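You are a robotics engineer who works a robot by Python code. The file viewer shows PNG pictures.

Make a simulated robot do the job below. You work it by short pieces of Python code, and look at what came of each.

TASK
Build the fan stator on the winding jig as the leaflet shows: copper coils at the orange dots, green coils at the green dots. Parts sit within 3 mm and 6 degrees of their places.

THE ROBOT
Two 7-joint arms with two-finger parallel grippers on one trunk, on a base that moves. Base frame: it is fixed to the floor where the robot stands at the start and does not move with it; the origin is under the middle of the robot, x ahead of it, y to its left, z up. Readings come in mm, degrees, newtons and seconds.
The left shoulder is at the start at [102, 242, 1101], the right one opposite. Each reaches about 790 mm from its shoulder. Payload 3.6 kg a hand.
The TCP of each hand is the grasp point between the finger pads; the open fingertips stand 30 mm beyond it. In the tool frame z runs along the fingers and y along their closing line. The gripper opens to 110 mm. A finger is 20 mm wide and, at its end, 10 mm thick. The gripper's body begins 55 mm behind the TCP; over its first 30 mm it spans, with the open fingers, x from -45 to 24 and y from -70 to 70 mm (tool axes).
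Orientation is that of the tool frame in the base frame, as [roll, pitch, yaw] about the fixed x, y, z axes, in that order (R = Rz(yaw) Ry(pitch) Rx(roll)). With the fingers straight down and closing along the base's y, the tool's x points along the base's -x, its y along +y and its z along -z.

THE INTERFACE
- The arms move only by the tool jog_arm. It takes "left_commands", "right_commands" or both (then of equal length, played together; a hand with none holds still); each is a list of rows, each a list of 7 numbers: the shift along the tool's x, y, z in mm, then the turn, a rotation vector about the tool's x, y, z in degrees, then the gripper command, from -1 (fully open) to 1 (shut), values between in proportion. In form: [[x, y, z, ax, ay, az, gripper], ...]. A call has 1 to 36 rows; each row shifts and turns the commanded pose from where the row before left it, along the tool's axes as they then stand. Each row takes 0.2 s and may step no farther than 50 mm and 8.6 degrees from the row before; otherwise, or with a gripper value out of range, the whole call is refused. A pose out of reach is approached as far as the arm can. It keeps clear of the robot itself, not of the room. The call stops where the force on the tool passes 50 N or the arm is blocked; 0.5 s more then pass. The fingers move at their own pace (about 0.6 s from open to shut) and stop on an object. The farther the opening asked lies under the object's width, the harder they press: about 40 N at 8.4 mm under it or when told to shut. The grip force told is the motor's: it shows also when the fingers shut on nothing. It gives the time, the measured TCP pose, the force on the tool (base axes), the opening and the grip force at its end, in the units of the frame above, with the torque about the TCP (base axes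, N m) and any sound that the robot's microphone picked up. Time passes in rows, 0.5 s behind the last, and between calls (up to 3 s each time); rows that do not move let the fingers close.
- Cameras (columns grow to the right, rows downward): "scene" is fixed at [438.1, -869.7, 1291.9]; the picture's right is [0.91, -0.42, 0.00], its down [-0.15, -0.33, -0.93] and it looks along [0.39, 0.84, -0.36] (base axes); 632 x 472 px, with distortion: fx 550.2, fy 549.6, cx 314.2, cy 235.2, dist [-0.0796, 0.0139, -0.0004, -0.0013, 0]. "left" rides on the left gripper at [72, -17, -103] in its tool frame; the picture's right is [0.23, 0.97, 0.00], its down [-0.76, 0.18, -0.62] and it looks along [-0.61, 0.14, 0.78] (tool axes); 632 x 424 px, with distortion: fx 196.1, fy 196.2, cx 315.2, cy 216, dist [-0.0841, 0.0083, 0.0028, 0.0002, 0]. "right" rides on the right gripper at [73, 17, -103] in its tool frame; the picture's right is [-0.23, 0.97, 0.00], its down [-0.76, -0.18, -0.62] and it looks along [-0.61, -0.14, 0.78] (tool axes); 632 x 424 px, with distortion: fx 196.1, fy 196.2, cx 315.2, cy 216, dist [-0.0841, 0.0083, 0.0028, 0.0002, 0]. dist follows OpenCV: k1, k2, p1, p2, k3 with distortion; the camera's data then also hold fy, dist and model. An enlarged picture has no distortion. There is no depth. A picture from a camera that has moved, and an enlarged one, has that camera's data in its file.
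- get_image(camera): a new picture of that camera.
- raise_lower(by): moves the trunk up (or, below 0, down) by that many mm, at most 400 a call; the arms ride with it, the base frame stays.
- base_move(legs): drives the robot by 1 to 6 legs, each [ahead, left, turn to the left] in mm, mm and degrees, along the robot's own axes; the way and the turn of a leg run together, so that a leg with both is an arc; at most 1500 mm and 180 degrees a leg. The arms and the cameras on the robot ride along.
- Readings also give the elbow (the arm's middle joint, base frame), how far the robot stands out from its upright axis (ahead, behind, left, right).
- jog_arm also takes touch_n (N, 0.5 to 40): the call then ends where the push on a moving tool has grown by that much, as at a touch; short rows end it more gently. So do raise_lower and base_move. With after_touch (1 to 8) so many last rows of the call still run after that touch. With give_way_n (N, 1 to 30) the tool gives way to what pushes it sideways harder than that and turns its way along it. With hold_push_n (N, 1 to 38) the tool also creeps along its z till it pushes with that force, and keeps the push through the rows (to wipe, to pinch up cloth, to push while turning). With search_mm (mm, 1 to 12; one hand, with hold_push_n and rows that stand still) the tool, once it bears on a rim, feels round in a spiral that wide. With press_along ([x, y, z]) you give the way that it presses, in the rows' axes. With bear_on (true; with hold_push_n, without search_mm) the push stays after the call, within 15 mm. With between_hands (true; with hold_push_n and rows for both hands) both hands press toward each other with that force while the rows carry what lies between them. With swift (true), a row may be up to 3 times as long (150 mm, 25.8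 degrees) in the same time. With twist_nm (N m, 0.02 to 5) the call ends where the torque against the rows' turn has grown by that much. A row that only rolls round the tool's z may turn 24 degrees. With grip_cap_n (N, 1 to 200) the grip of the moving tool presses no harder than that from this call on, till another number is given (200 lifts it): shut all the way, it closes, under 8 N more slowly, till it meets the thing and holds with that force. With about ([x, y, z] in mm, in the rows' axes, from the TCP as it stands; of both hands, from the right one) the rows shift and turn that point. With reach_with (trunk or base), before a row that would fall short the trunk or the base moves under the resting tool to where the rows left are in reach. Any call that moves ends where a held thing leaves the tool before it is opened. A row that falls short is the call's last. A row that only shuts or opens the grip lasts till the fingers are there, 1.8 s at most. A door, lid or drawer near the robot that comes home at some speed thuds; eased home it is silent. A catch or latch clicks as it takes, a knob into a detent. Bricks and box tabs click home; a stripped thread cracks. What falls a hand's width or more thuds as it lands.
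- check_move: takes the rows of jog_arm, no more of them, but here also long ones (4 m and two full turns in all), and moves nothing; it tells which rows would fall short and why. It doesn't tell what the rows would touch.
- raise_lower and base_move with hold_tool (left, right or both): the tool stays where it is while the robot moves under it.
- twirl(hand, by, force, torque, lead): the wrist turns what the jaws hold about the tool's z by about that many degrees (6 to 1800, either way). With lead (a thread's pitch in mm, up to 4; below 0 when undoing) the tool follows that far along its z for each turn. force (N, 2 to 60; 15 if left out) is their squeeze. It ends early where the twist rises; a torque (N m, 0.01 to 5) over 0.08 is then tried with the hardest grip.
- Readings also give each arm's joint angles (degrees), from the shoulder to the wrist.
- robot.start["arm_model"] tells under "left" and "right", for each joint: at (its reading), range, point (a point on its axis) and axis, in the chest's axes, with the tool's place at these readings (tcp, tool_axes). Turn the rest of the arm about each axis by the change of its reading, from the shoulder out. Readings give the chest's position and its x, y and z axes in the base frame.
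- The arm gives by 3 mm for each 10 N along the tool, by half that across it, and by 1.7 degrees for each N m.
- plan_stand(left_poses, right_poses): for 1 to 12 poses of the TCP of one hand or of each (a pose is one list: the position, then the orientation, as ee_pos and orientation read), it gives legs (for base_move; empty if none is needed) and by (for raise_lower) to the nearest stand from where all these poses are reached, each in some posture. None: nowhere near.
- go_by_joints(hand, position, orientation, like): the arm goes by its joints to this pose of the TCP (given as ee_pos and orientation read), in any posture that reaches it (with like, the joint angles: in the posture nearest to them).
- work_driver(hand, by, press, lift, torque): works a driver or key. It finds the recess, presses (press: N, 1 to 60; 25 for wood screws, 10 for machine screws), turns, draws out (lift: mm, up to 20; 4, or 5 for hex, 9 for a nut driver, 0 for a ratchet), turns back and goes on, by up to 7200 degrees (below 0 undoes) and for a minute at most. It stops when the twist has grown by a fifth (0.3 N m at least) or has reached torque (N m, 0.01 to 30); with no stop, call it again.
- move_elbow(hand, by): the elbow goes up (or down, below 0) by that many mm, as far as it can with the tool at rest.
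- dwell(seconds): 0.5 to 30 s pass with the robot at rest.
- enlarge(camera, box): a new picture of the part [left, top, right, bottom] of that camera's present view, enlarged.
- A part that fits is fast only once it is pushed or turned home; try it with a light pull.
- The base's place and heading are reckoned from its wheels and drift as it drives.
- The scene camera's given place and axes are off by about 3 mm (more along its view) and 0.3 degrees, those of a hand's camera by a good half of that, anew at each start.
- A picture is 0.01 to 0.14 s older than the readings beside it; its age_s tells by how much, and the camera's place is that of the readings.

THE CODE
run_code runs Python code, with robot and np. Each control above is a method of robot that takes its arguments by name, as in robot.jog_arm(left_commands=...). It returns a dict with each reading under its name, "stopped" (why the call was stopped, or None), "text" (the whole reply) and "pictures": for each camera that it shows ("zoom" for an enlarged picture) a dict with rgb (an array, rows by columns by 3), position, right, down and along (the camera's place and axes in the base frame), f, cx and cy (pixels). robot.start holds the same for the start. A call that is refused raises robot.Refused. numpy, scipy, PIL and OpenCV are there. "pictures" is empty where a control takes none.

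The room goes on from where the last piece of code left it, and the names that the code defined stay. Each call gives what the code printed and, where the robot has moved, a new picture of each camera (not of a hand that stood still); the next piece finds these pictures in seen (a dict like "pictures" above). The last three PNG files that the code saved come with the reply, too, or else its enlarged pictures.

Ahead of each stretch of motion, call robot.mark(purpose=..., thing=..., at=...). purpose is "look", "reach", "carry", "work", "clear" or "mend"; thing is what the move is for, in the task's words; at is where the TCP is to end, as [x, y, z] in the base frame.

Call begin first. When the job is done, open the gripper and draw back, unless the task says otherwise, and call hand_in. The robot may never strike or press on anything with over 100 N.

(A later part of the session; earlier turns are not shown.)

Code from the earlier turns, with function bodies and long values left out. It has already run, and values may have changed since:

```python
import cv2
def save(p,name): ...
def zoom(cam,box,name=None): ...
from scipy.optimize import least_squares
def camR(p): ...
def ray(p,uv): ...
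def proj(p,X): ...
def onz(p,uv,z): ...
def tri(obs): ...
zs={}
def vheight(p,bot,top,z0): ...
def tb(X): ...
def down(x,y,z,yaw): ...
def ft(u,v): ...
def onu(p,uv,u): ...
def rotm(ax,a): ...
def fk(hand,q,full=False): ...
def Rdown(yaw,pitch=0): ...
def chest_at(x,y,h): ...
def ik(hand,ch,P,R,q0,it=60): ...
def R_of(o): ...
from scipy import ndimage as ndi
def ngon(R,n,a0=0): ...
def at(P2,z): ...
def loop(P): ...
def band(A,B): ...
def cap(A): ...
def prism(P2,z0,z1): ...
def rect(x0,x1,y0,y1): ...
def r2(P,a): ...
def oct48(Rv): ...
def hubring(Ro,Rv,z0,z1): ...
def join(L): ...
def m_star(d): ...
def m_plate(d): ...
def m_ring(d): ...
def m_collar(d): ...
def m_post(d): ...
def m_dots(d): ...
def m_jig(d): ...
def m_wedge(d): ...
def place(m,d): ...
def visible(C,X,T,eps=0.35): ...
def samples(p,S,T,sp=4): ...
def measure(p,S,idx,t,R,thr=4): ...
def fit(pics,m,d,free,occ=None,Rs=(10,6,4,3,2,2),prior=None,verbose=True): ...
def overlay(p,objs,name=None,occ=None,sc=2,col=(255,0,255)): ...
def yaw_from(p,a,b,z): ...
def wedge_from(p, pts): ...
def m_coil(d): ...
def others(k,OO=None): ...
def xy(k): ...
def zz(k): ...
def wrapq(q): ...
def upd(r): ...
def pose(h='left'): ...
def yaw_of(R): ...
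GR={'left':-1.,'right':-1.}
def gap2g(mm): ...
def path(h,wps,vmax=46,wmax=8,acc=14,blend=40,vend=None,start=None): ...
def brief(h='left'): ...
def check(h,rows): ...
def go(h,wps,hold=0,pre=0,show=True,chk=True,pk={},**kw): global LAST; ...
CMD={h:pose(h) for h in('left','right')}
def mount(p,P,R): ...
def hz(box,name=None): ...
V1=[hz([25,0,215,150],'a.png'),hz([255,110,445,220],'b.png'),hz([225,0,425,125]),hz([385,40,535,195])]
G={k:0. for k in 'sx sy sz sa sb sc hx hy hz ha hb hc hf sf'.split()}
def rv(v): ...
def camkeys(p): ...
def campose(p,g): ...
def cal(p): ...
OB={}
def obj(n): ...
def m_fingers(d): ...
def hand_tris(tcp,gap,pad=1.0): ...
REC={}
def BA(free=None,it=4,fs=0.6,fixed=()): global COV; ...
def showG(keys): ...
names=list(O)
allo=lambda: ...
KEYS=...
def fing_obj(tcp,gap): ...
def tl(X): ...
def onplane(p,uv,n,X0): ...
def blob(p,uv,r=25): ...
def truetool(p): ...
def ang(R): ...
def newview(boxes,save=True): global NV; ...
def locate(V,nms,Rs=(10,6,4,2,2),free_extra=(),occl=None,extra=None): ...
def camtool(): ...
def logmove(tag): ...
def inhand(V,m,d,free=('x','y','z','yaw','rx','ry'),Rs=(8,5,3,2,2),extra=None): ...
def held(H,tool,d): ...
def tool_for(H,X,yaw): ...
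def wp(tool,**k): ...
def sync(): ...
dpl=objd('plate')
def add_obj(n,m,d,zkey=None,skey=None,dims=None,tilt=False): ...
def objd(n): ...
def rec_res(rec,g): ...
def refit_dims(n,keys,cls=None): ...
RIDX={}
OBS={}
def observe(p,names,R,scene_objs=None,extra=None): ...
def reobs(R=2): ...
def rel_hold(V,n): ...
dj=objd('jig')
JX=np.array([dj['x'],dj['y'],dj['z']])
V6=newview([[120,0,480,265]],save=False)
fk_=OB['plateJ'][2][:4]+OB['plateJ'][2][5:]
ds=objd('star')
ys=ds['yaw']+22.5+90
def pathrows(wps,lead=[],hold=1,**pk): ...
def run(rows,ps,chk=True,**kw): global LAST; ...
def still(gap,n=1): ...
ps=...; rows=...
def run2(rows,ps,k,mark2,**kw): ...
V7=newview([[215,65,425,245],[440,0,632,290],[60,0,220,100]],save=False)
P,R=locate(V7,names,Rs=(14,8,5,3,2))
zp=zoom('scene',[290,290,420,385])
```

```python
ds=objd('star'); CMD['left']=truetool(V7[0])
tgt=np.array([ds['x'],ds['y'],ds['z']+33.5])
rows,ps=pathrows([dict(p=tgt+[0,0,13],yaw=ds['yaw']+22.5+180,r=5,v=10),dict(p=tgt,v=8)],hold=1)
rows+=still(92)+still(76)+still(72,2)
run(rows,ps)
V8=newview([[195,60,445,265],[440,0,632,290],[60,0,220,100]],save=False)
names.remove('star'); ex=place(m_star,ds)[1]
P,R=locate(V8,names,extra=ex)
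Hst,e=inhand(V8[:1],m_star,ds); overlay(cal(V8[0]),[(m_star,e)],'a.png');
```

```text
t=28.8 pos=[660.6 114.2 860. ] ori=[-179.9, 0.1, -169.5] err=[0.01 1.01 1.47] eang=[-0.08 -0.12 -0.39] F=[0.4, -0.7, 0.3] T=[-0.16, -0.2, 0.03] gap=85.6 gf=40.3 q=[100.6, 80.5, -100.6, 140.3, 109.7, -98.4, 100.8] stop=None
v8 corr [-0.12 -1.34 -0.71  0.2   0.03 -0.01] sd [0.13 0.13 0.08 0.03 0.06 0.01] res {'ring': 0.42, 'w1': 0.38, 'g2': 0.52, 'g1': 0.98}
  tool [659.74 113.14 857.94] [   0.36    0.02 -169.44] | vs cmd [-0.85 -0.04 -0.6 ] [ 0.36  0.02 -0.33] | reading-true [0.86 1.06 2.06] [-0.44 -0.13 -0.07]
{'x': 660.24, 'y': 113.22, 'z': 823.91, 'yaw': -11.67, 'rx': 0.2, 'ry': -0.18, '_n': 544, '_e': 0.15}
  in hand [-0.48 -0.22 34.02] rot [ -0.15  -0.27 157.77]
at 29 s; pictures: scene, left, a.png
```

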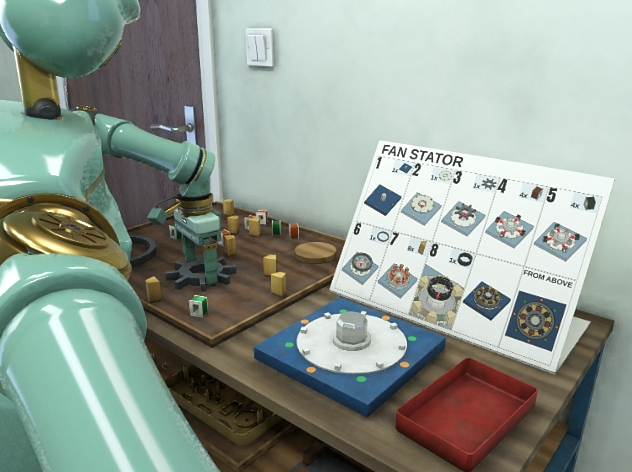

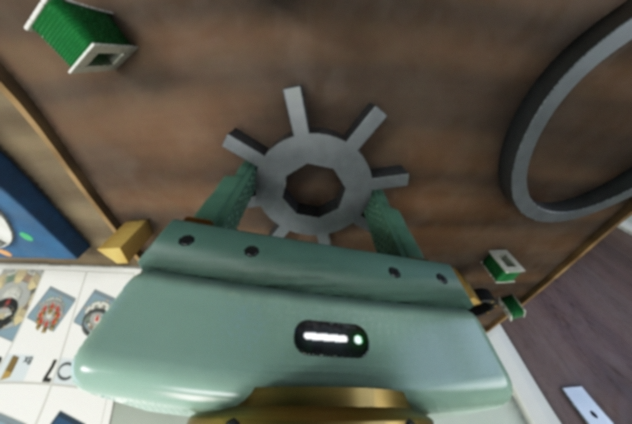

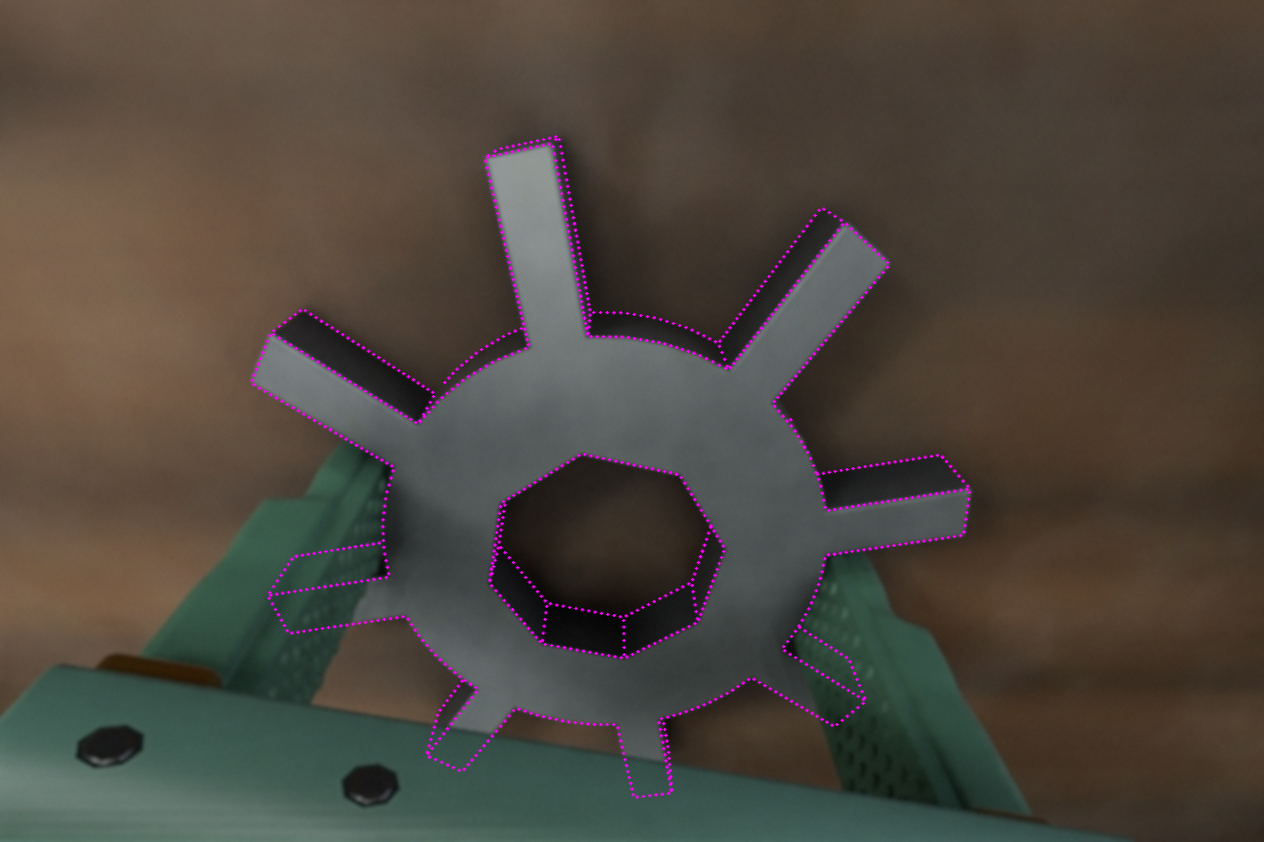

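```python
dj=objd('jig'); JX=np.array([dj['x'],dj['y'],dj['z']]); CMD['left']=(P,R)
T1=tool_for(Hst,JX+[0,0,dj['H']+7],dj['yaw']-45); print(T1[0],ang(T1[1]))
robot.mark(purpose='carry',thing='star core',at=list(tool_for(Hst,JX+[0,0,9.6],dj['yaw']-45)[0]))
rows,ps=pathrows([dict(p=[P[0],P[1],936],r=28,v=30),dict(p=[*T1[0][:2],938],yaw=ang(T1[1])[2],r=14),wp(T1,v=10)],hold=2)
run(rows,ps)
V9=newview([[160,0,450,235],[470,80,632,290]],save=False)
T=truetool(V9[0]); ex=place(m_star,held(Hst,T,ds))[1]
Hst,e=inhand(V9[:1],m_star,held(Hst,T,ds))
add_obj('starH',m_star,e,skey='star.s',dims=OB['star'][1],tilt=True); fk_=OB['starH'][2][:4]+OB['starH'][2][5:]
P,R=locate(V9,names+['plateF'],extra=ex)
Hst,e=inhand(V9[:1],m_star,held(Hst,(P,R),ds),Rs=(3,2)); add_obj('starH',m_star,e,skey='star.s',dims=OB['star'][1],tilt=True)
zp=zoom('scene',[295,270,410,360]); zp['tcp']=(P,R); zp['gap']=85.6
for Rr_ in (4,2):
    for p in V9+[zp]: observe(p,names+['plateF','starH'],Rr_)
    BA(it=2)
showG(['jig.x','jig.y','jig.z','jig.yaw','plateF.x','plateF.y','star.s']+fk_)
overlay(cal(V9[0]),[obj('starH'),obj('plateF'),obj('jig')],'a.png');overlay(cal(zp),[obj('starH'),obj('plateF'),obj('jig')],'b.png');
```

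```text
[ 798.87 -245.87  923.16] [   0.23    0.2  -178.34]
t=32.4 pos=[ 798.7 -244.1  927.7] ori=[-179.8, -0.1, -178.1] err=[-0.17  1.77  4.54] eang=[-0.43 -0.11  0.24] F=[0.3, 0.0, -8.0] T=[-0.03, 0.03, -0.02] gap=85.6 gf=40.4 q=[108.6, 3.9, -93.5, 86.2, 128.8, -105.2, 116.9] stop=None
{'x': 799.17, 'y': -245.18, 'z': 892.12, 'yaw': -20.12, 'rx': -0.01, 'ry': -0.1, '_n': 433, '_e': 0.19}
  in hand [-0.39 -0.21 33.91] rot [ -0.06  -0.09 157.81]
v9 corr [ 0.73  0.34 -0.47 -0.06  0.01  0.08] sd [0.19 0.06 0.1  0.01 0.06 0.01] res {'jig': 0.13, 'w2': 0.41, 'plateF': 0.12, 'w3': 0.55, 'w4': 0.37, 'w6': 0.28, 'w7': 0.43, 'w8': 0.29, 'g4': 0.92, 'c1': 0.93, 'c2': 0.25, 'c3': 0.52, 'c4': 0.71}
  tool [ 799.44 -244.68  925.53] [  -0.01   -0.01 -177.85] | vs cmd [0.57 1.19 2.36] [-0.24 -0.22  0.49] | reading-true [-0.74  0.58  2.17] [-0.19  0.11 -0.25]
{'x': 799.84, 'y': -244.88, 'z': 891.61, 'yaw': -20.04, 'rx': -0.06, 'ry': -0.11, '_n': 433, '_e': 0.19}
  in hand [-0.39 -0.2  33.91] rot [ -0.06  -0.09 157.81]
jig.x=798.66±1.85 jig.y=-245.98±1.85 jig.z=840.58±1.73 jig.yaw=24.37±0.10 plateF.x=798.80±1.85 plateF.y=-246.44±1.85 star.s=-0.27±0.18 starH.x=799.10±1.85 starH.y=-244.85±1.85 starH.z=891.62±1.71 starH.yaw=-20.12±0.12 starH.rx=-0.17±0.07 starH.ry=0.03±0.07
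at 32 s; pictures: scene, left, a.png, b.png
```

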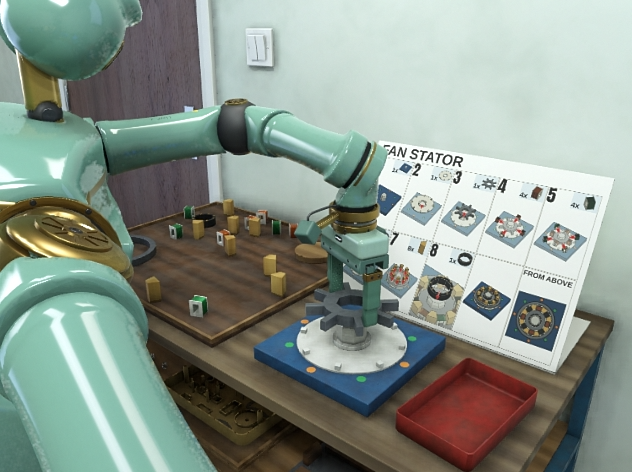

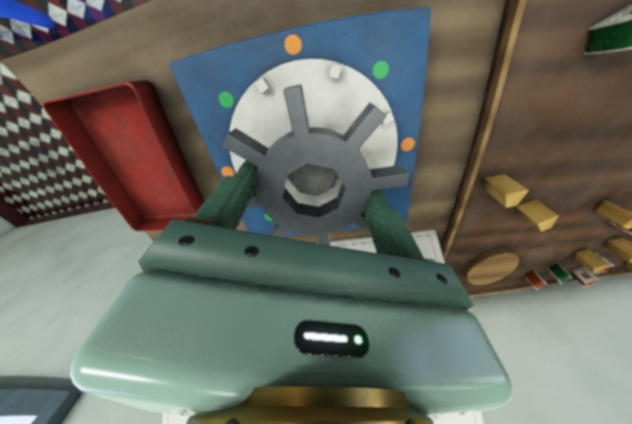

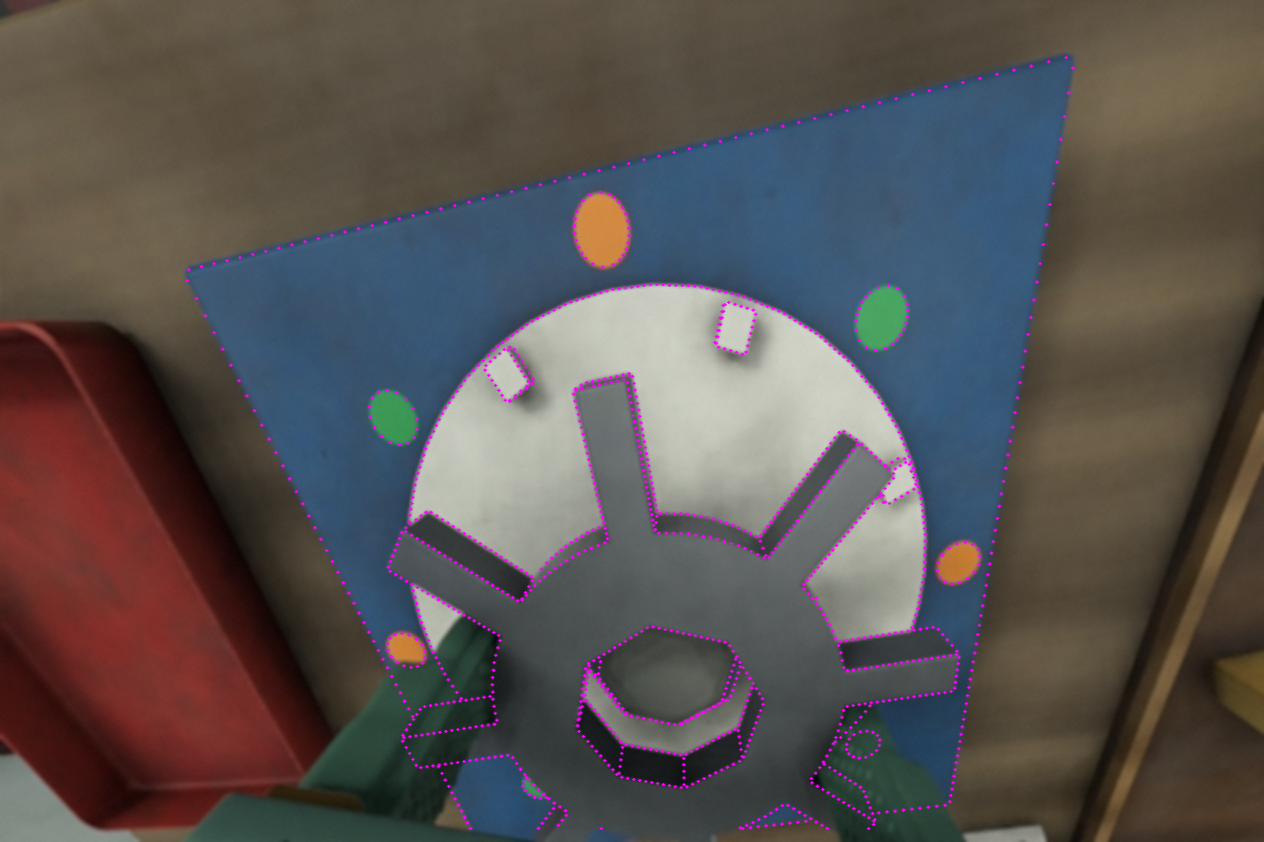

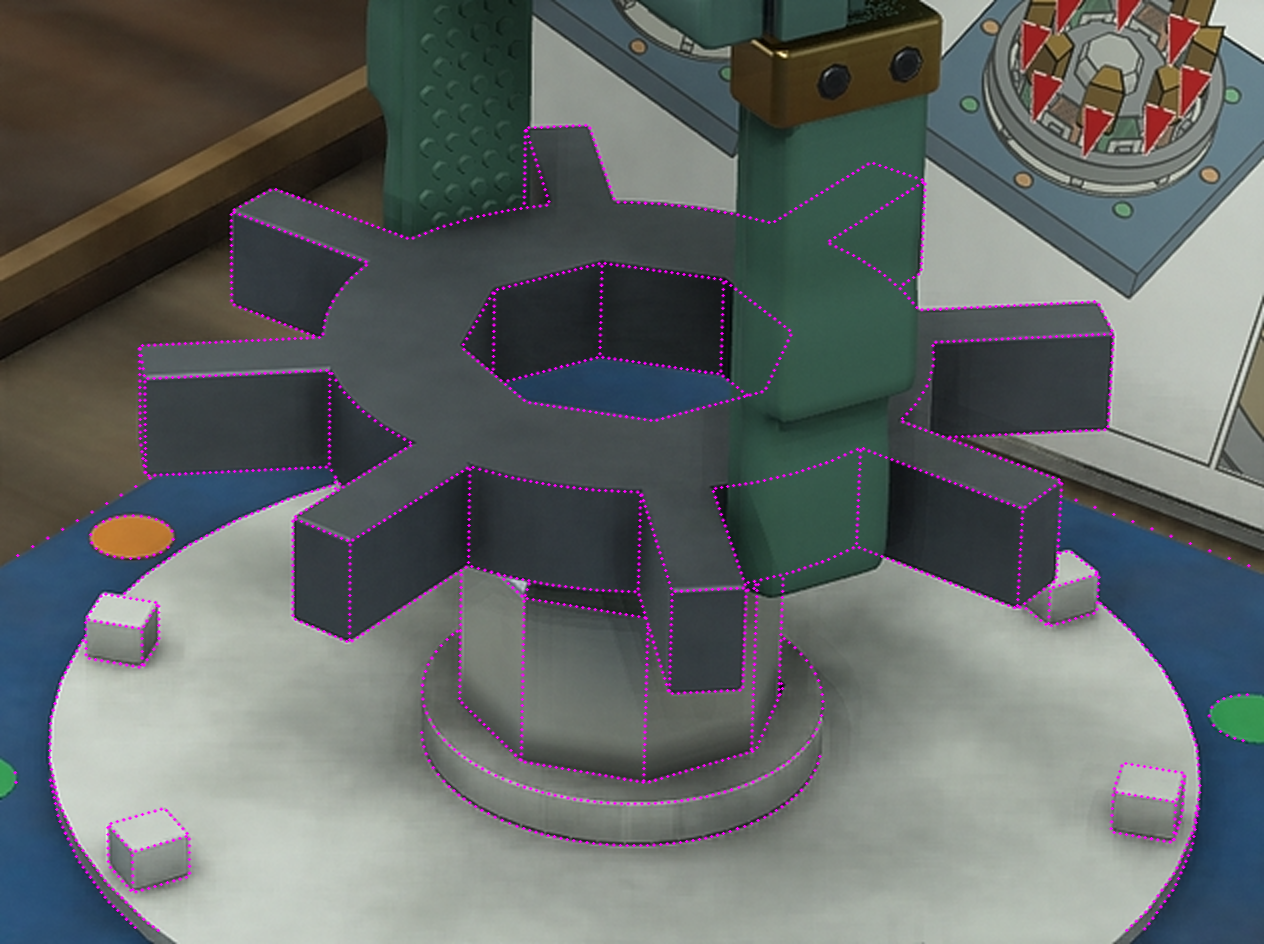

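```python
Hst=rel_hold(V9,'starH'); dj=objd('jig'); JX=np.array([dj['x'],dj['y'],dj['z']]); CMD['left']=truetool(V9[0]); y_=dj['yaw']-45
Ta=tool_for(Hst,JX+[0,0,dj['H']+2],y_); Tb=tool_for(Hst,JX+[0,0,dj['H']-9],y_); Tc=tool_for(Hst,JX+[0,0,14],y_); Td=tool_for(Hst,JX+[0,0,5.5],y_)
rows,ps=pathrows([wp(Ta,v=5,r=2),wp(Tb,v=3,r=2),wp(Tc,v=5,r=2),wp(Td,v=2)],hold=0)
run(rows,ps,touch_n=9)
V10=newview([[120,0,480,265]],save=False)
T=truetool(V10[0]); e=held(Hst,T,ds); add_obj('starJ',m_star,e,skey='star.s',dims=OB['star'][1],tilt=True); fk_=OB['starJ'][2][:4]+OB['starJ'][2][5:]
P,R=locate(V10,['jig','plateF','starJ'],free_extra=fk_)
zp=zoom('scene',[290,290,420,385],'a.png'); zp['tcp']=(P,R); zp['gap']=85.6
observe(zp,['jig','plateF','starJ'],3); BA(it=2); showG(['jig.x','jig.y','jig.z','jig.yaw','plateF.x','plateF.y','plateF.yaw']+fk_)
```

```text
t=35.8 pos=[ 798.9 -244.6  887. ] ori=[-179.9, -0.2, -178.4] err=[0.65 1.29 6.91] eang=[-0.24  0.32  0.03] F=[-2.3, 0.8, -7.0] T=[0.09, 0.02, -0.02] gap=85.6 gf=39.3 q=[103.9, 3.4, -95.3, 85.6, 122.9, -102.0, 115.0] stop=stopped in row 13 (left hand): the force on the tool changed by as much as was asked; the commanded pose now lies on the row's line, as far along as the tool got
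["left joints allow a turn about the tool's z of: [310.0, -90.0]", "stopped in row 13 (left hand): the force on the tool changed by as much as was asked; the commanded pose now lies on the row's line, as far along as the tool got"]
v10 corr [-0.28  0.56  1.73 -0.    0.01  0.02] sd [0.23 0.22 0.12 0.07 0.09 0.05] res {'jig': 0.19, 'plateF': 0.15, 'starJ': 0.27}
  tool [ 798.73 -246.2   884.62] [   0.08    0.13 -178.38] | vs cmd [ 0.49 -0.31  4.54] [-0.05  0.25  0.05] | reading-true [0.17 1.6  2.38] [-0.18  0.07 -0.02]
jig.x=798.75±1.84 jig.y=-246.07±1.84 jig.z=840.31±1.72 jig.yaw=24.38±0.09 plateF.x=798.90±1.84 plateF.y=-246.54±1.84 plateF.yaw=24.34±0.10 starJ.x=799.06±1.85 starJ.y=-246.51±1.84 starJ.z=850.31±1.72 starJ.yaw=-20.61±0.12 starJ.rx=-0.05±0.10 starJ.ry=0.10±0.08
at 36 s; pictures: scene, left, a.png
```

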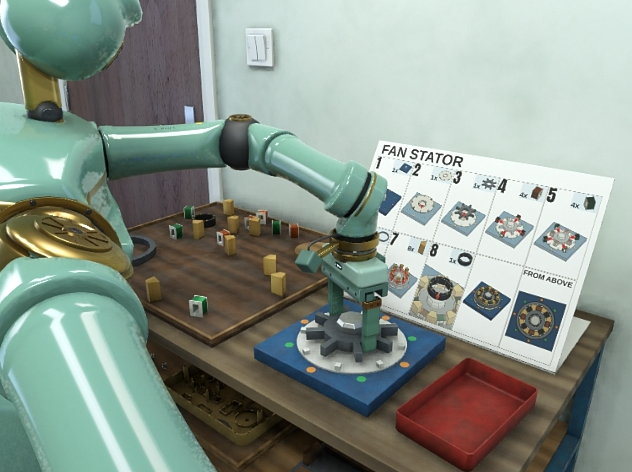

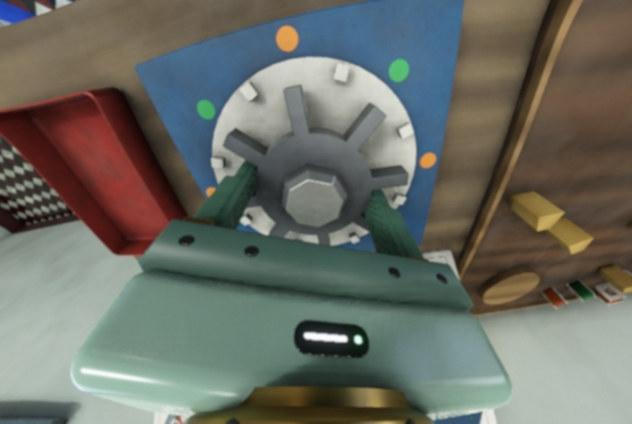

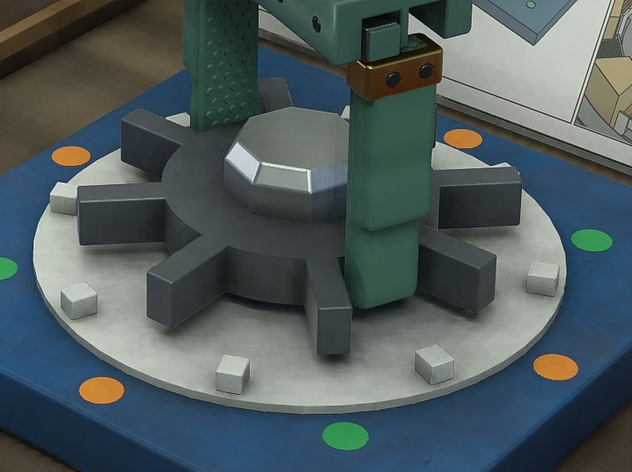

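```python
CMD['left']=truetool(V10[0]); P=CMD['left'][0]
robot.mark(purpose='clear',thing='star core',at=list(P+[0,0,45]))
rows,ps=pathrows([dict(p=P+[0,0,14],v=12,r=5),dict(p=P+[0,0,45])],lead=still(90)+still(98),hold=0)
run(rows,ps)
V11=newview([[150,0,460,245]],save=False)
add_obj('starF',m_star,objd('starJ'),skey='star.s',dims=OB['star'][1]); fk_=OB['starF'][2][:4]
P,R=locate(V11,['jig','plateF','starF'],free_extra=fk_)
zp=zoom('scene',[290,290,420,385],'a.png'); zp['tcp']=(P,R); zp['gap']=98
observe(zp,['jig','plateF','starF'],3); BA(it=2); refit_dims('star',['Rh','Rv','w','H']); refit_dims('plate',['Rv','Rh','t','h','lh']); BA(it=2); showG(['jig.x','jig.y','jig.z','jig.yaw','plateF.x','plateF.y','plateF.yaw']+fk_)
def foot(n):
    S,T=place(*obj(n)); return cv2.convexHull(S.reshape(-1,3)[:,:2].astype(np.float32))[:,0]
def pdist(A,B):
    def f(A,B):
        pts=np.concatenate([A+(np.roll(A,-1,0)-A)*t for t in np.linspace(0,1,12)])
        return min(-cv2.pointPolygonTest(B.astype(np.float32),(float(x),float(y)),True) for x,y in pts)
    return min(f(A,B),f(B,A))
def fclear(c,yaw,gap,nms,th=10):
    out={}
    for n in nms:
        d=objd(n)
        if np.hypot(d['x']-c[0],d['y']-c[1])<130:
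            out[n]=round(min(pdist(r2(rect(-10,10,s*gap/2,s*(gap/2+th)),yaw)+c[:2],foot(n)) for s in(1,-1)),1)
    return {k:v for k,v in out.items() if v<20}
for n in ['c1','c2','c3','c4','g1','g2','g3','g4']:
    d=objd(n); print(n,np.round([d['x'],d['y'],d['yaw']],1),tb([d['x'],d['y']])[0],fclear(np.array([d['x'],d['y']]),d['yaw'],38,[k for k in names if k!=n]))
# door frame edge where it meets the wall: a vertical line seen from two cameras
def vline(obs):
    A=[];b=[]
    for p,uv in obs:
        d=ray(p,uv)[0][:2]; n=np.array([-d[1],d[0]])/np.linalg.norm(d); A.append(n); b.append(n@p['position'][:2])
    return np.linalg.lstsq(np.array(A),np.array(b),rcond=None)[0]
X=vline([(cal(zs['far']),(441,40)),(cal(V1[3]),(503,420))]); print('frame at wall',X,tb(X))
```

```text
t=37.9 pos=[ 801.4 -245.8  931.2] ori=[-179.8, -0.1, -179.0] err=[2.63 0.5  1.72] eang=[-0.27 -0.   -0.63] F=[-0.3, 0.4, 1.1] T=[-0.05, -0.02, -0.01] gap=98.8 gf=0.1 q=[109.2, 3.4, -93.8, 85.3, 129.6, -105.1, 115.4] stop=None
v11 corr [ 0.82  0.53  0.32  0.02 -0.07  0.03] sd [0.29 0.32 0.18 0.08 0.08 0.06] res {'jig': 0.22, 'plateF': 0.15, 'starF': 0.27}
  tool [ 799.77 -246.78  928.46] [   0.07    0.11 -178.84] | vs cmd [ 1.01 -0.48 -1.03] [-0.    0.01 -0.47] | reading-true [1.63 0.98 2.74] [-0.27 -0.02 -0.16]
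star {'Rh': 43.13, 'Rv': 23.63, 'Rt': 68.86, 'w': 4.86, 'H': 15.36}
plate {'Rp': 83.16, 'Rv': 23.68, 'Rh': 29.01, 't': 2.72, 'h': 6.85, 'l0': 72.18, 'l1': 80.99, 'lw': 3.87, 'lh': 6.64, 'la': 22.45}
jig.x=798.66±1.84 jig.y=-246.12±1.83 jig.z=840.25±1.71 jig.yaw=24.36±0.09 plateF.x=798.81±1.84 plateF.y=-246.57±1.83 plateF.yaw=24.32±0.09 starF.x=798.90±1.84 starF.y=-246.58±1.84 starF.z=850.29±1.71 starF.yaw=-20.81±0.10
c1 [748.4 256.8  17.3] [787.12 -80.82] {}
c2 [836.7 323.5  29.3] [895.24 -57.24] {'w7': 9.5}
c3 [875.1 350.4  53.2] [941.39 -49.  ] {}
c4 [908.7 228.8 -14.4] [ 920.86 -173.46] {'g4': 17.0}
g1 [617.2 -35.2  46.3] [ 545.52 -290.8 ] {}
g2 [660.5 343.   26.4] [743.41  34.34] {'w5': 13.3}
g3 [720.3 464.  -34.1] [848.46 119.05] {'collar': 13.9}
g4 [879.6 264.6 -22.6] [ 909.51 -128.72] {}
frame at wall [759.27 273.23] [[803.86 -70.45]]
at 38 s; pictures: scene, left, a.png
```

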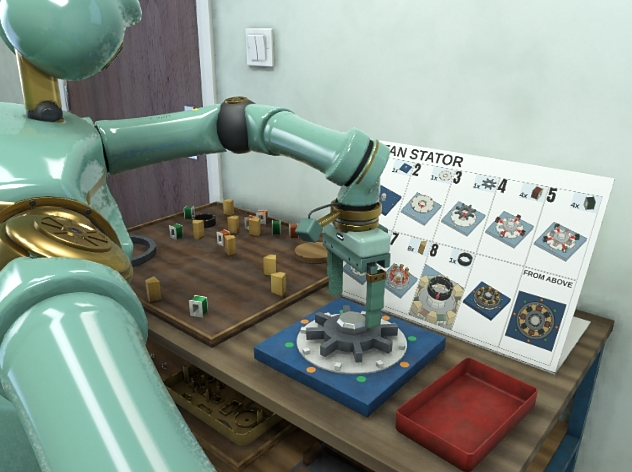

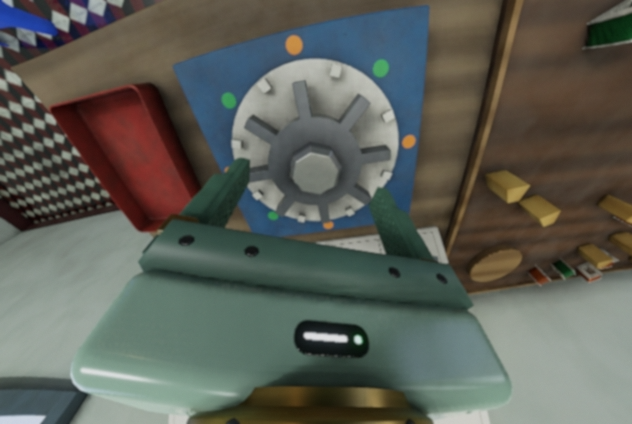

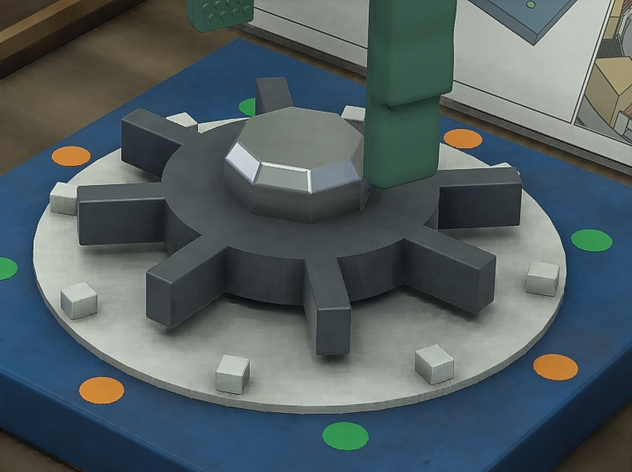

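```python
VIA=ft(690,-330)
def box_around(X,half,cam=None):
    p=robot.get_image(camera='left')['pictures']['left']; u,v=proj(p,X)[0]; hx,hy=half
    return [int(max(0,u-hx)),int(max(0,v-hy)),int(min(632,u+hx)),int(min(424,v+hy))]
def unwrap_to(y0,y1):
    # y1 is the wanted yaw on the wrist's own unwrapped scale (-110..250)
    return int(round((y1-(y0+((y1-y0+180)%360-180)))/360))
YAW=181.0
def travel(p_end,yaw,tilt=(0,0,0),zt=928,via=True,g=None,v_end=14,lift_first=None,hold=2,rl=25):
    global YAW
    P,R=CMD['left']; y0=YAW+((yaw_of(R)-YAW+180)%360-180); p_end=np.array(p_end,float)
    pts=[]
    if P[2]<zt-12: pts.append(np.array([P[0],P[1],zt]))
    if via: pts.append(np.array([*VIA,zt]))
    pts.append(np.array([p_end[0],p_end[1],max(zt,p_end[2]+8)]))
    s=np.cumsum([np.linalg.norm(b[:2]-a[:2]) for a,b in zip([P]+pts,pts)]); W=[]; yp=y0
    for i,(q,si) in enumerate(zip(pts,s)):
        y=y0+(yaw-y0)*si/s[-1]; w=dict(p=q,yaw=y,wind=unwrap_to(yp,y)); yp=y
        if si==0: w=dict(p=q,r=rl,v=30)
        elif i<len(pts)-1: w['r']=130
        else:
            w['r']=22; w['tilt']=list(tilt)
            if g is not None: w['g']=g
        W.append(w)
    W.append(dict(p=p_end,v=v_end))
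    rows,ps=pathrows(W,hold=hold); r=run(rows,ps); YAW=yaw; return r
def hover_view(n):
    global VH
    d=objd(n); VH=newview([box_around([d['x'],d['y'],d['z']+22],(50,40)),[130,10,500,255]],save=False)
    near=[k for k in names if np.hypot(objd(k)['x']-d['x'],objd(k)['y']-d['y'])<220]
    P,R=locate(VH,near,Rs=(16,10,6))
    own=[n+'.x',n+'.y',n+'.yaw']
    for R_ in (4,2):
        for p in VH: observe(p,near,R_)
        BA(free={VH[0]['view']+'.'+k for k in 'xyzabc'}|{k+s for k in near for s in('.x','.y','.yaw')},it=2)
    P,R=truetool(VH[0]); CMD['left']=(P,R); d=objd(n); print('  tool',P,ang(R),n,np.round([d['x'],d['y'],d['z'],d['yaw']],2),'rel',R.T@(np.array([d['x'],d['y'],d['z']])-P))
    overlay(cal(VH[0]),[obj(k) for k in near],'a.png',sc=1)
def near_yaw(y,ref,mod=180): return ref+((y-ref+mod/2)%mod-mod/2)
def reach(n,ref,gap,dz,off=0,**k):
    d=objd(n); y=near_yaw(d['yaw']+off,ref)
    travel([d['x'],d['y'],d['z']+dz],y,g=gap2g(gap),**k); hover_view(n)
CMD['left']=truetool(V11[0]); d=objd('c3')
robot.mark(purpose='reach',thing='copper coil',at=[d['x'],d['y'],d['z']+42])
reach('c3',233,38,73)
```

```text
t=42.2 pos=[873.6 350.  900.1] ori=[-179.8, 0.0, -126.8] err=[-1.52 -0.38  2.44] eang=[-0.12 -0.16 -0.04] F=[0.0, 0.0, 0.4] T=[-0.02, -0.02, -0.04] gap=38.0 gf=0.0 q=[103.1, 61.8, -92.8, 59.0, 125.0, -105.7, 83.5] stop=None
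v12 corr [ 1.08 -1.09  0.45 -0.19  0.3   0.  ] sd [0.09 0.09 0.05 0.03 0.03 0.01] res {'c2': 0.8, 'c3': 0.5, 'collar': 0.89, 'w5': 1.63, 'w6': 0.46, 'w7': 0.44, 'w8': 0.68, 'g3': 0.84, 'g4': 0.9, 'c4': 1.06}
  tool [874.58 350.41 896.06] [   0.01    0.3  -126.56] | vs cmd [-0.54  0.03 -1.59] [0.01 0.3  0.19] | reading-true [-0.98 -0.41  4.04] [-0.13 -0.46 -0.24]
  tool [874.5  350.46 896.5 ] [   0.02    0.16 -126.57] c3 [875.18 350.63 824.66  53.31] rel [-0.63 -0.63 71.84]
at 42 s; pictures: scene, left, a.png
```

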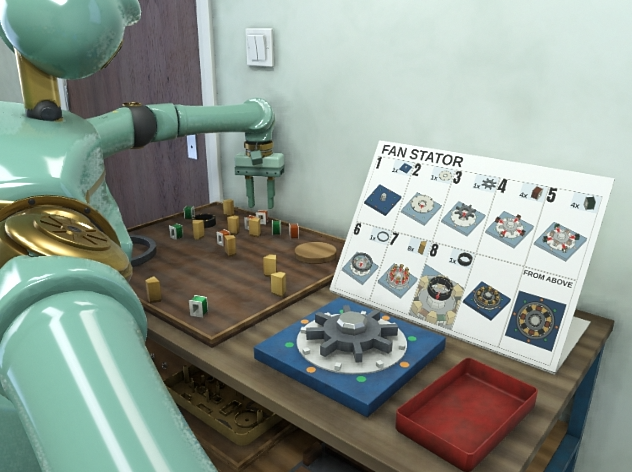

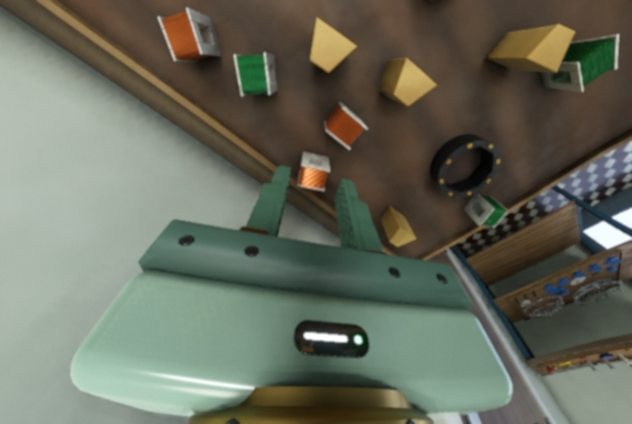

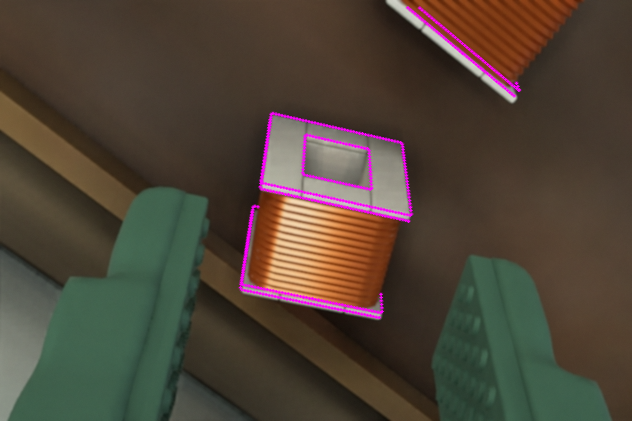

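```python
def grasp(n,dz,w,off=0,gap0=None,shift=(0,0)):
    d=objd(n); P,R=CMD['left']; y=near_yaw(d['yaw']+off,yaw_of(R)); tgt=np.array([d['x']+shift[0],d['y']+shift[1],d['z']+dz])
    rows,ps=pathrows([dict(p=tgt+[0,0,max(8,(P[2]-tgt[2])*0.55)],yaw=y,r=6,v=12),dict(p=tgt,v=10)],hold=0)
    rows+=still(w+7)+still(w-2)+still(max(0,w-12),2)
    run(rows,ps); names.remove(n)
def coil_inhand(n):
    global HC,VG
    d=objd(n); VG=newview([box_around([d['x'],d['y'],d['z']+20],(45,36)),[130,10,500,255]],save=False)
    near=[k for k in names if np.hypot(objd(k)['x']-d['x'],objd(k)['y']-d['y'])<250]
    ex=place(OB[n][0],d)[1]; P,R=locate(VG,near,extra=ex); CMD['left']=(P,R)
    P0,R0=truetool(VG[0]); c=P0+R0@[0,0,0]; d=dict(d,x=d['x'],y=d['y'])
    HC,e=inhand(VG[:1],OB[n][0],d,Rs=(14,9,5,3,2)); overlay(cal(VG[0]),[(OB[n][0],e)],'a.png',sc=2); return e
overlay(cal(VH[1]),allo(),'b.png')
grasp('c3',42,24); e=coil_inhand('c3')
```

```text
t=44.9 pos=[875.1 350.4 867.7] ori=[-179.5, 0.0, -126.9] err=[-0.08 -0.23  1.04] eang=[-0.3  -0.4  -0.21] F=[0.1, -0.2, -0.7] T=[0.02, -0.01, -0.01] gap=22.6 gf=39.6 q=[99.0, 61.5, -92.4, 58.3, 122.8, -100.6, 80.8] stop=None
v13 corr [ 0.38 -0.29 -0.13 -0.07 -0.02  0.02] sd [0.13 0.1  0.05 0.05 0.06 0.02] res {'c2': 1.12, 'collar': 0.65, 'w6': 0.58, 'w7': 0.36, 'w8': 0.39, 'g3': 0.71, 'g4': 0.65, 'c4': 0.85}
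  tool [874.39 350.26 866.69] [  -0.08   -0.09 -126.55] | vs cmd [-0.79 -0.37  0.04] [-0.08 -0.09  0.14] | reading-true [0.71 0.14 1.01] [-0.22 -0.31 -0.35]
{'x': 876.0, 'y': 353.29, 'z': 821.32, 'yaw': 54.02, 'rx': 0.67, 'ry': 0.35, '_n': 285, '_e': 0.43}
  in hand [-3.4   0.61 45.37] rot [   0.79    0.34 -179.43]
at 45 s; pictures: scene, left, b.png, a.png
```

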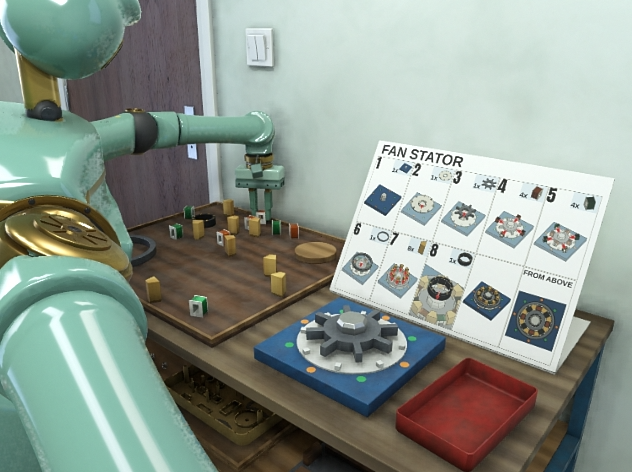

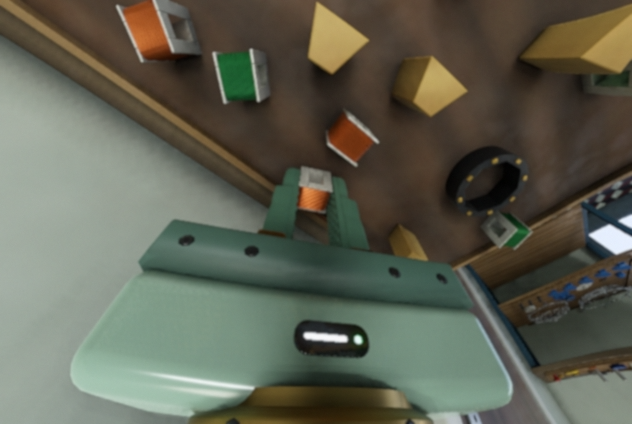

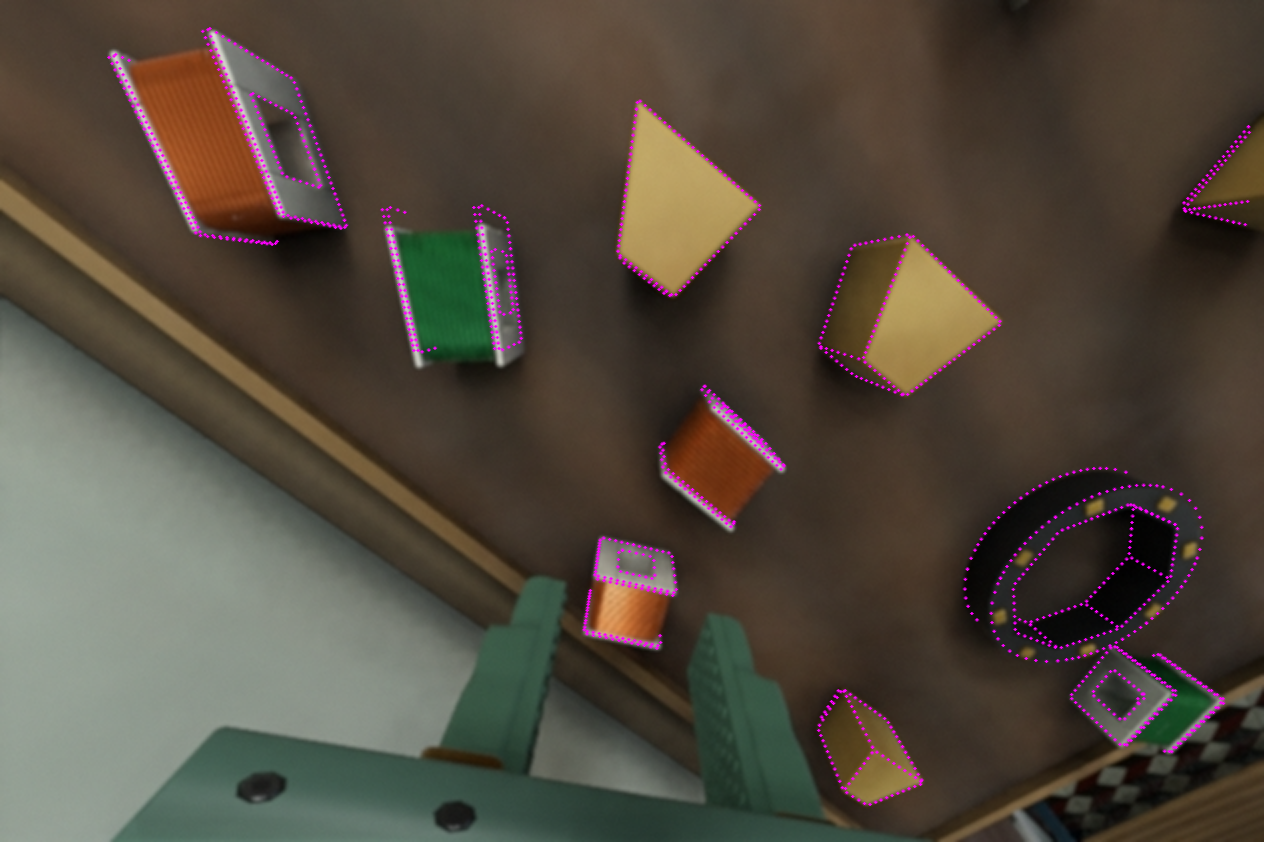

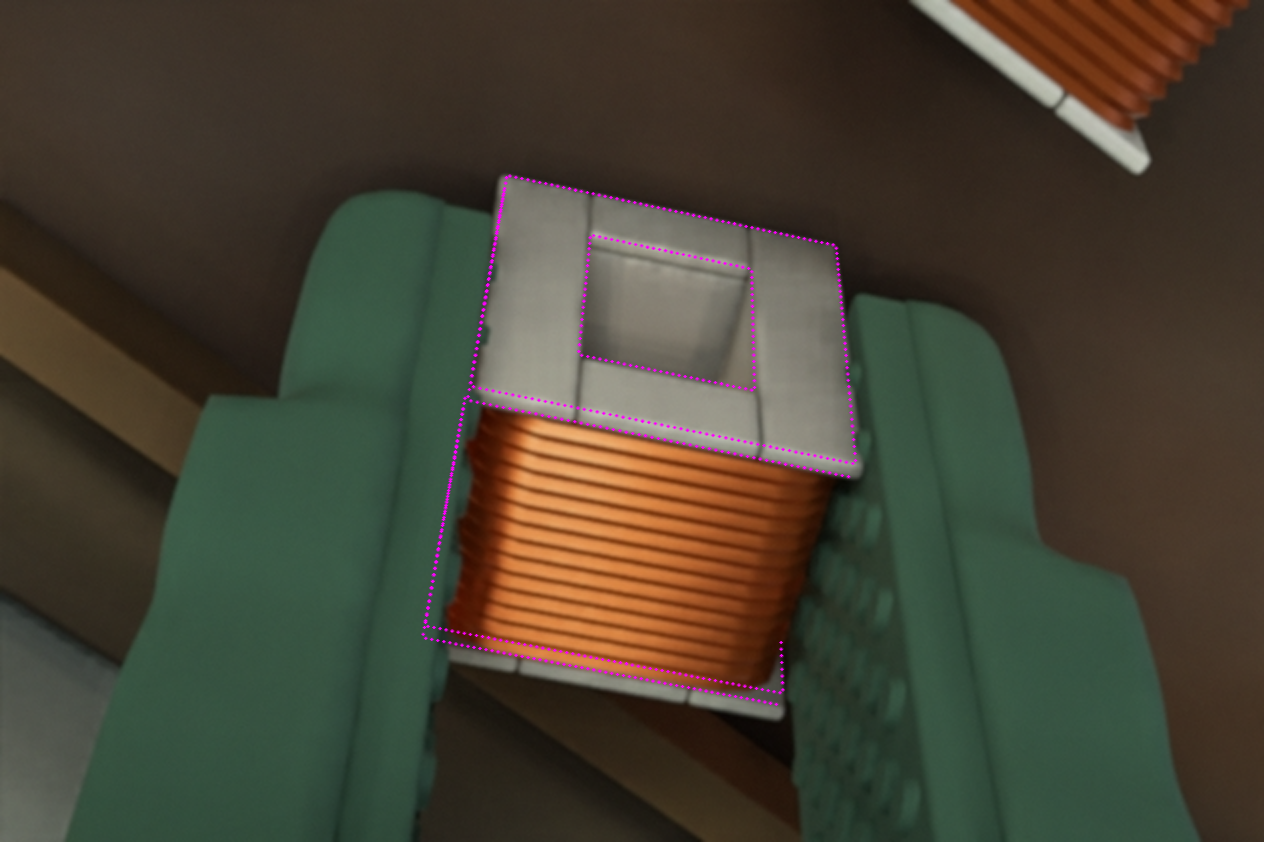

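```python
def coil_normals():
    N=[]; side=np.array([[0,0,-1],[0,1,0],[0,0,1],[0,-1,0]],float)
    for s in (1,-1):
        ex=np.array([s,0,0.])
        N+=[np.stack([np.tile(ex,(4,1)),side],1),np.stack([np.tile(-ex,(4,1)),side],1),np.stack([np.tile(ex,(4,1)),-side],1)]
    return np.concatenate(N)
POL={m_coil:coil_normals()}
measure0=measure
def measure2(p,m,d,S,idx,t,R,thr=4):
    if m not in POL: return measure0(p,S,idx,t,R)
    N=POL[m]@R_of([d.get('rx',0),d.get('ry',0),d['yaw']]).T
    X=S[idx,0]+(S[idx,1]-S[idx,0])*t[:,None]; v=p['position']-X; v/=np.linalg.norm(v,axis=1)[:,None]
    f=np.einsum('nkj,nj->nk',N[idx],v)>0; ok=f[:,0]!=f[:,1]; idx,t,X,f=idx[ok],t[ok],X[ok],f[ok]
    if len(idx)==0: return idx,t,np.zeros((0,2)),np.zeros((0,2)),np.zeros(0)
    ins=-(N[idx,0]+N[idx,1]); dd=S[idx,1]-S[idx,0]; dd/=np.linalg.norm(dd,axis=1)[:,None]
    uv=proj(p,X); tg=proj(p,X+0.05*dd)-uv; tg/=np.linalg.norm(tg,axis=1)[:,None]; nr=np.c_[-tg[:,1],tg[:,0]]
    nr*=np.sign(np.sum((proj(p,X+0.05*ins)-uv)*nr,1))[:,None]
    if '_f' not in p: p['_f']=ndi.gaussian_filter(np.asarray(p['rgb'],float),(0.7,0.7,0))
    Wt=p['_f'].min(2); s=np.arange(-R-1,R+1.01,0.5); prof=0
    for o in (-1.5,0,1.5):
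        Gd=uv[:,None]+nr[:,None]*s[None,:,None]+tg[:,None]*o; prof=prof+ndi.map_coordinates(Wt,[Gd[...,1],Gd[...,0]],order=1,mode='nearest')/3
    g=(prof[:,2:]-prof[:,:-2])*1.7; s=s[1:-1]
    pk=(g[:,1:-1]>=g[:,:-2])&(g[:,1:-1]>=g[:,2:])&(g[:,1:-1]>thr)
    sc=np.sqrt(np.abs(g[:,1:-1]))*pk*np.exp(-0.5*(s[1:-1]/(0.6*R))**2); j=sc.argmax(1)+1; ii=np.arange(len(j)); ok=sc.max(1)>0
    a,b,c=g[ii,j-1],g[ii,j],g[ii,j+1]; off=s[j]+0.25*(a-c)/np.minimum(a-2*b+c,-1e-6); w=np.clip(b/25,0.25,1)
    return idx[ok],t[ok],(uv+nr*off[:,None])[ok],nr[ok],w[ok]
def fit(pics,m,d,free,occ=None,Rs=(10,6,4,3,2,2),prior=None,verbose=True):
    d=dict(d); d0=dict(d)
    for R in Rs:
        S,T=place(m,d); M=[]
        for i,p in enumerate(pics):
            o=occ[i] if isinstance(occ,list) else occ
            idx,t=samples(p,S,T if o is None else np.r_[T,o]); M.append(measure2(p,m,d,S,idx,t,R) if len(idx) else None)
        def res(x):
            e=dict(d); e.update(zip(free,x)); S,_=place(m,e); out=[]
            for p,mm in zip(pics,M):
                if mm is None or len(mm[0])==0: continue
                idx,t,uv,nr,w=mm; X=S[idx,0]+(S[idx,1]-S[idx,0])*t[:,None]; out.append(np.sum((proj(p,X)-uv)*nr,1)*w)
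            out.append([(e[k]-d[k])*0.05 for k in free]); 
            if prior:
                for k,sg in prior.items(): out.append(np.full(100,(e[k]-d0[k])/sg*0.3))
            return np.concatenate(out)
        r=least_squares(res,[d[k] for k in free],loss='cauchy',f_scale=max(0.6,R/4),max_nfev=15); d.update(zip(free,map(float,r.x)))
    nn=len(r.fun)-len(free)-100*len(prior or {}); d['_n']=nn; d['_e']=float(np.median(np.abs(r.fun[:nn])))
    if verbose: print({k:round(d[k],2) for k in list(free)+['_n','_e']})
    return d
def observe(p,names,R,scene_objs=None,extra=None):
    OBS[id(p)]=(p,list(names),scene_objs,extra)
    q=cal(p); D={n:objd(n) for n in set(names)|set(scene_objs or [])}; PL={n:place(OB[n][0],D[n]) for n in D}
    HT=hand_tris(truetool(p) if p.get('cam')=='left' else p['tcp'],p['gap']) if 'tcp' in p else None
    for n in names:
        S,T=PL[n]; d=D[n]; X=S.reshape(-1,3); uv=proj(q,X); h,w=q['rgb'].shape[:2]; REC.pop((id(p),n),None)
        if not np.any((uv[:,0]>0)&(uv[:,0]<w)&(uv[:,1]>0)&(uv[:,1]<h)&((X-q['position'])@q['along']>5)): continue
        TT=[T]+[PL[k][1] for k in PL if k!=n and np.hypot(D[k]['x']-d['x'],D[k]['y']-d['y'])<170]
        if HT is not None: TT.append(HT)
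        if extra is not None: TT.append(extra)
        idx,t=samples(q,S,np.concatenate(TT),sp=5)
        if len(idx)<12: continue
        idx,t,uv,nr,w=measure2(q,OB[n][0],d,S,idx,t,R)
        if len(idx)<12: continue
        S0_,_=OB[n][0](OB[n][1]); REC[(id(p),n)]=(p,n,S0_[idx,0]+(S0_[idx,1]-S0_[idx,0])*t[:,None],uv,nr,w); RIDX[(id(p),n)]=(idx,t)
# put g4 right from the close view
c=onz(cal(VH[1]),[(195,112),(243,111),(250,182),(209,183)],G['ztray']+30).mean(0); G['g4.x'],G['g4.y']=float(c[0]),float(c[1])
for R_ in (5,4,3,2):
    reobs(R_); BA(it=2); refit_dims('g1',['L','a','tf','hw','hh','H'])
BA(it=2); showG(KEYS)
d=objd('c3'); P,R=truetool(VG[0])
HC,e=inhand(VG[:1],m_coil,d,free=('x','y','yaw'),Rs=(10,6,3,2))
e2=fit([cal(VG[0])],m_coil,e,['x','y','yaw','L','a','tf','hw','hh'],occ=hand_tris((P,R),22.6),Rs=(6,3,2))
HC2,e3=inhand(VG[:1],m_coil,e,Rs=(6,3,2))
overlay(cal(VG[0]),[(m_coil,e)],'a.png'); overlay(cal(VH[1]),allo(),'b.png');
```

```text
g1 {'L': 9.81, 'a': 11.99, 'H': 30.08, 'tf': 1.1, 'hw': 5.82, 'hh': 8.74, 'e': 1.0}
g1 {'L': 9.89, 'a': 11.94, 'H': 29.99, 'tf': 1.16, 'hw': 5.79, 'hh': 8.76, 'e': 1.0}
g1 {'L': 9.94, 'a': 11.91, 'H': 29.9, 'tf': 1.19, 'hw': 5.77, 'hh': 8.78, 'e': 1.01}
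g1 {'L': 9.96, 'a': 11.9, 'H': 29.82, 'tf': 1.19, 'hw': 5.76, 'hh': 8.76, 'e': 1.0}
sx=3.49±1.71 sy=-0.16±1.74 sz=1.57±1.68 sa=-0.05±0.01 sb=0.22±0.01 sc=-0.31±0.08 hx=1.41±0.99 hy=-1.71±1.27 hz=-0.45±1.44 ha=0.05±0.04 hb=-0.12±0.06 hc=0.01±0.07 ztray=824.57±1.70 jig.x=797.85±1.15 jig.y=-245.87±1.15 jig.z=840.23±1.70 jig.yaw=24.37±0.09 jig.s=-0.46±0.15 plate.x=902.66±1.09 plate.y=105.57±1.08 plate.z=838.35±1.70 plate.yaw=24.46±0.09 plate.s=-1.87±0.15 star.s=-0.11±0.16 ring.s=-0.56±0.16 coil.s=0.44±0.16 wedge.s=0.39±0.16 collar.s=-0.79±0.19
{'x': 874.52, 'y': 351.95, 'yaw': 53.74, '_n': 170, '_e': 0.15}
  in hand [-2.1   0.08 41.72] rot [   0.09    0.07 -179.64]
{'x': 874.62, 'y': 351.89, 'yaw': 53.69, 'L': 9.95, 'a': 11.98, 'tf': 0.94, 'hw': 5.63, 'hh': 8.77, '_n': 169, '_e': 0.08}
{'x': 874.54, 'y': 351.67, 'z': 825.19, 'yaw': 53.5, 'rx': -0.37, 'ry': -0.58, '_n': 171, '_e': 0.13}
  in hand [-1.88 -0.11 41.1 ] rot [  -0.28   -0.51 -179.88]
at 45 s; pictures: a.png, b.png
```

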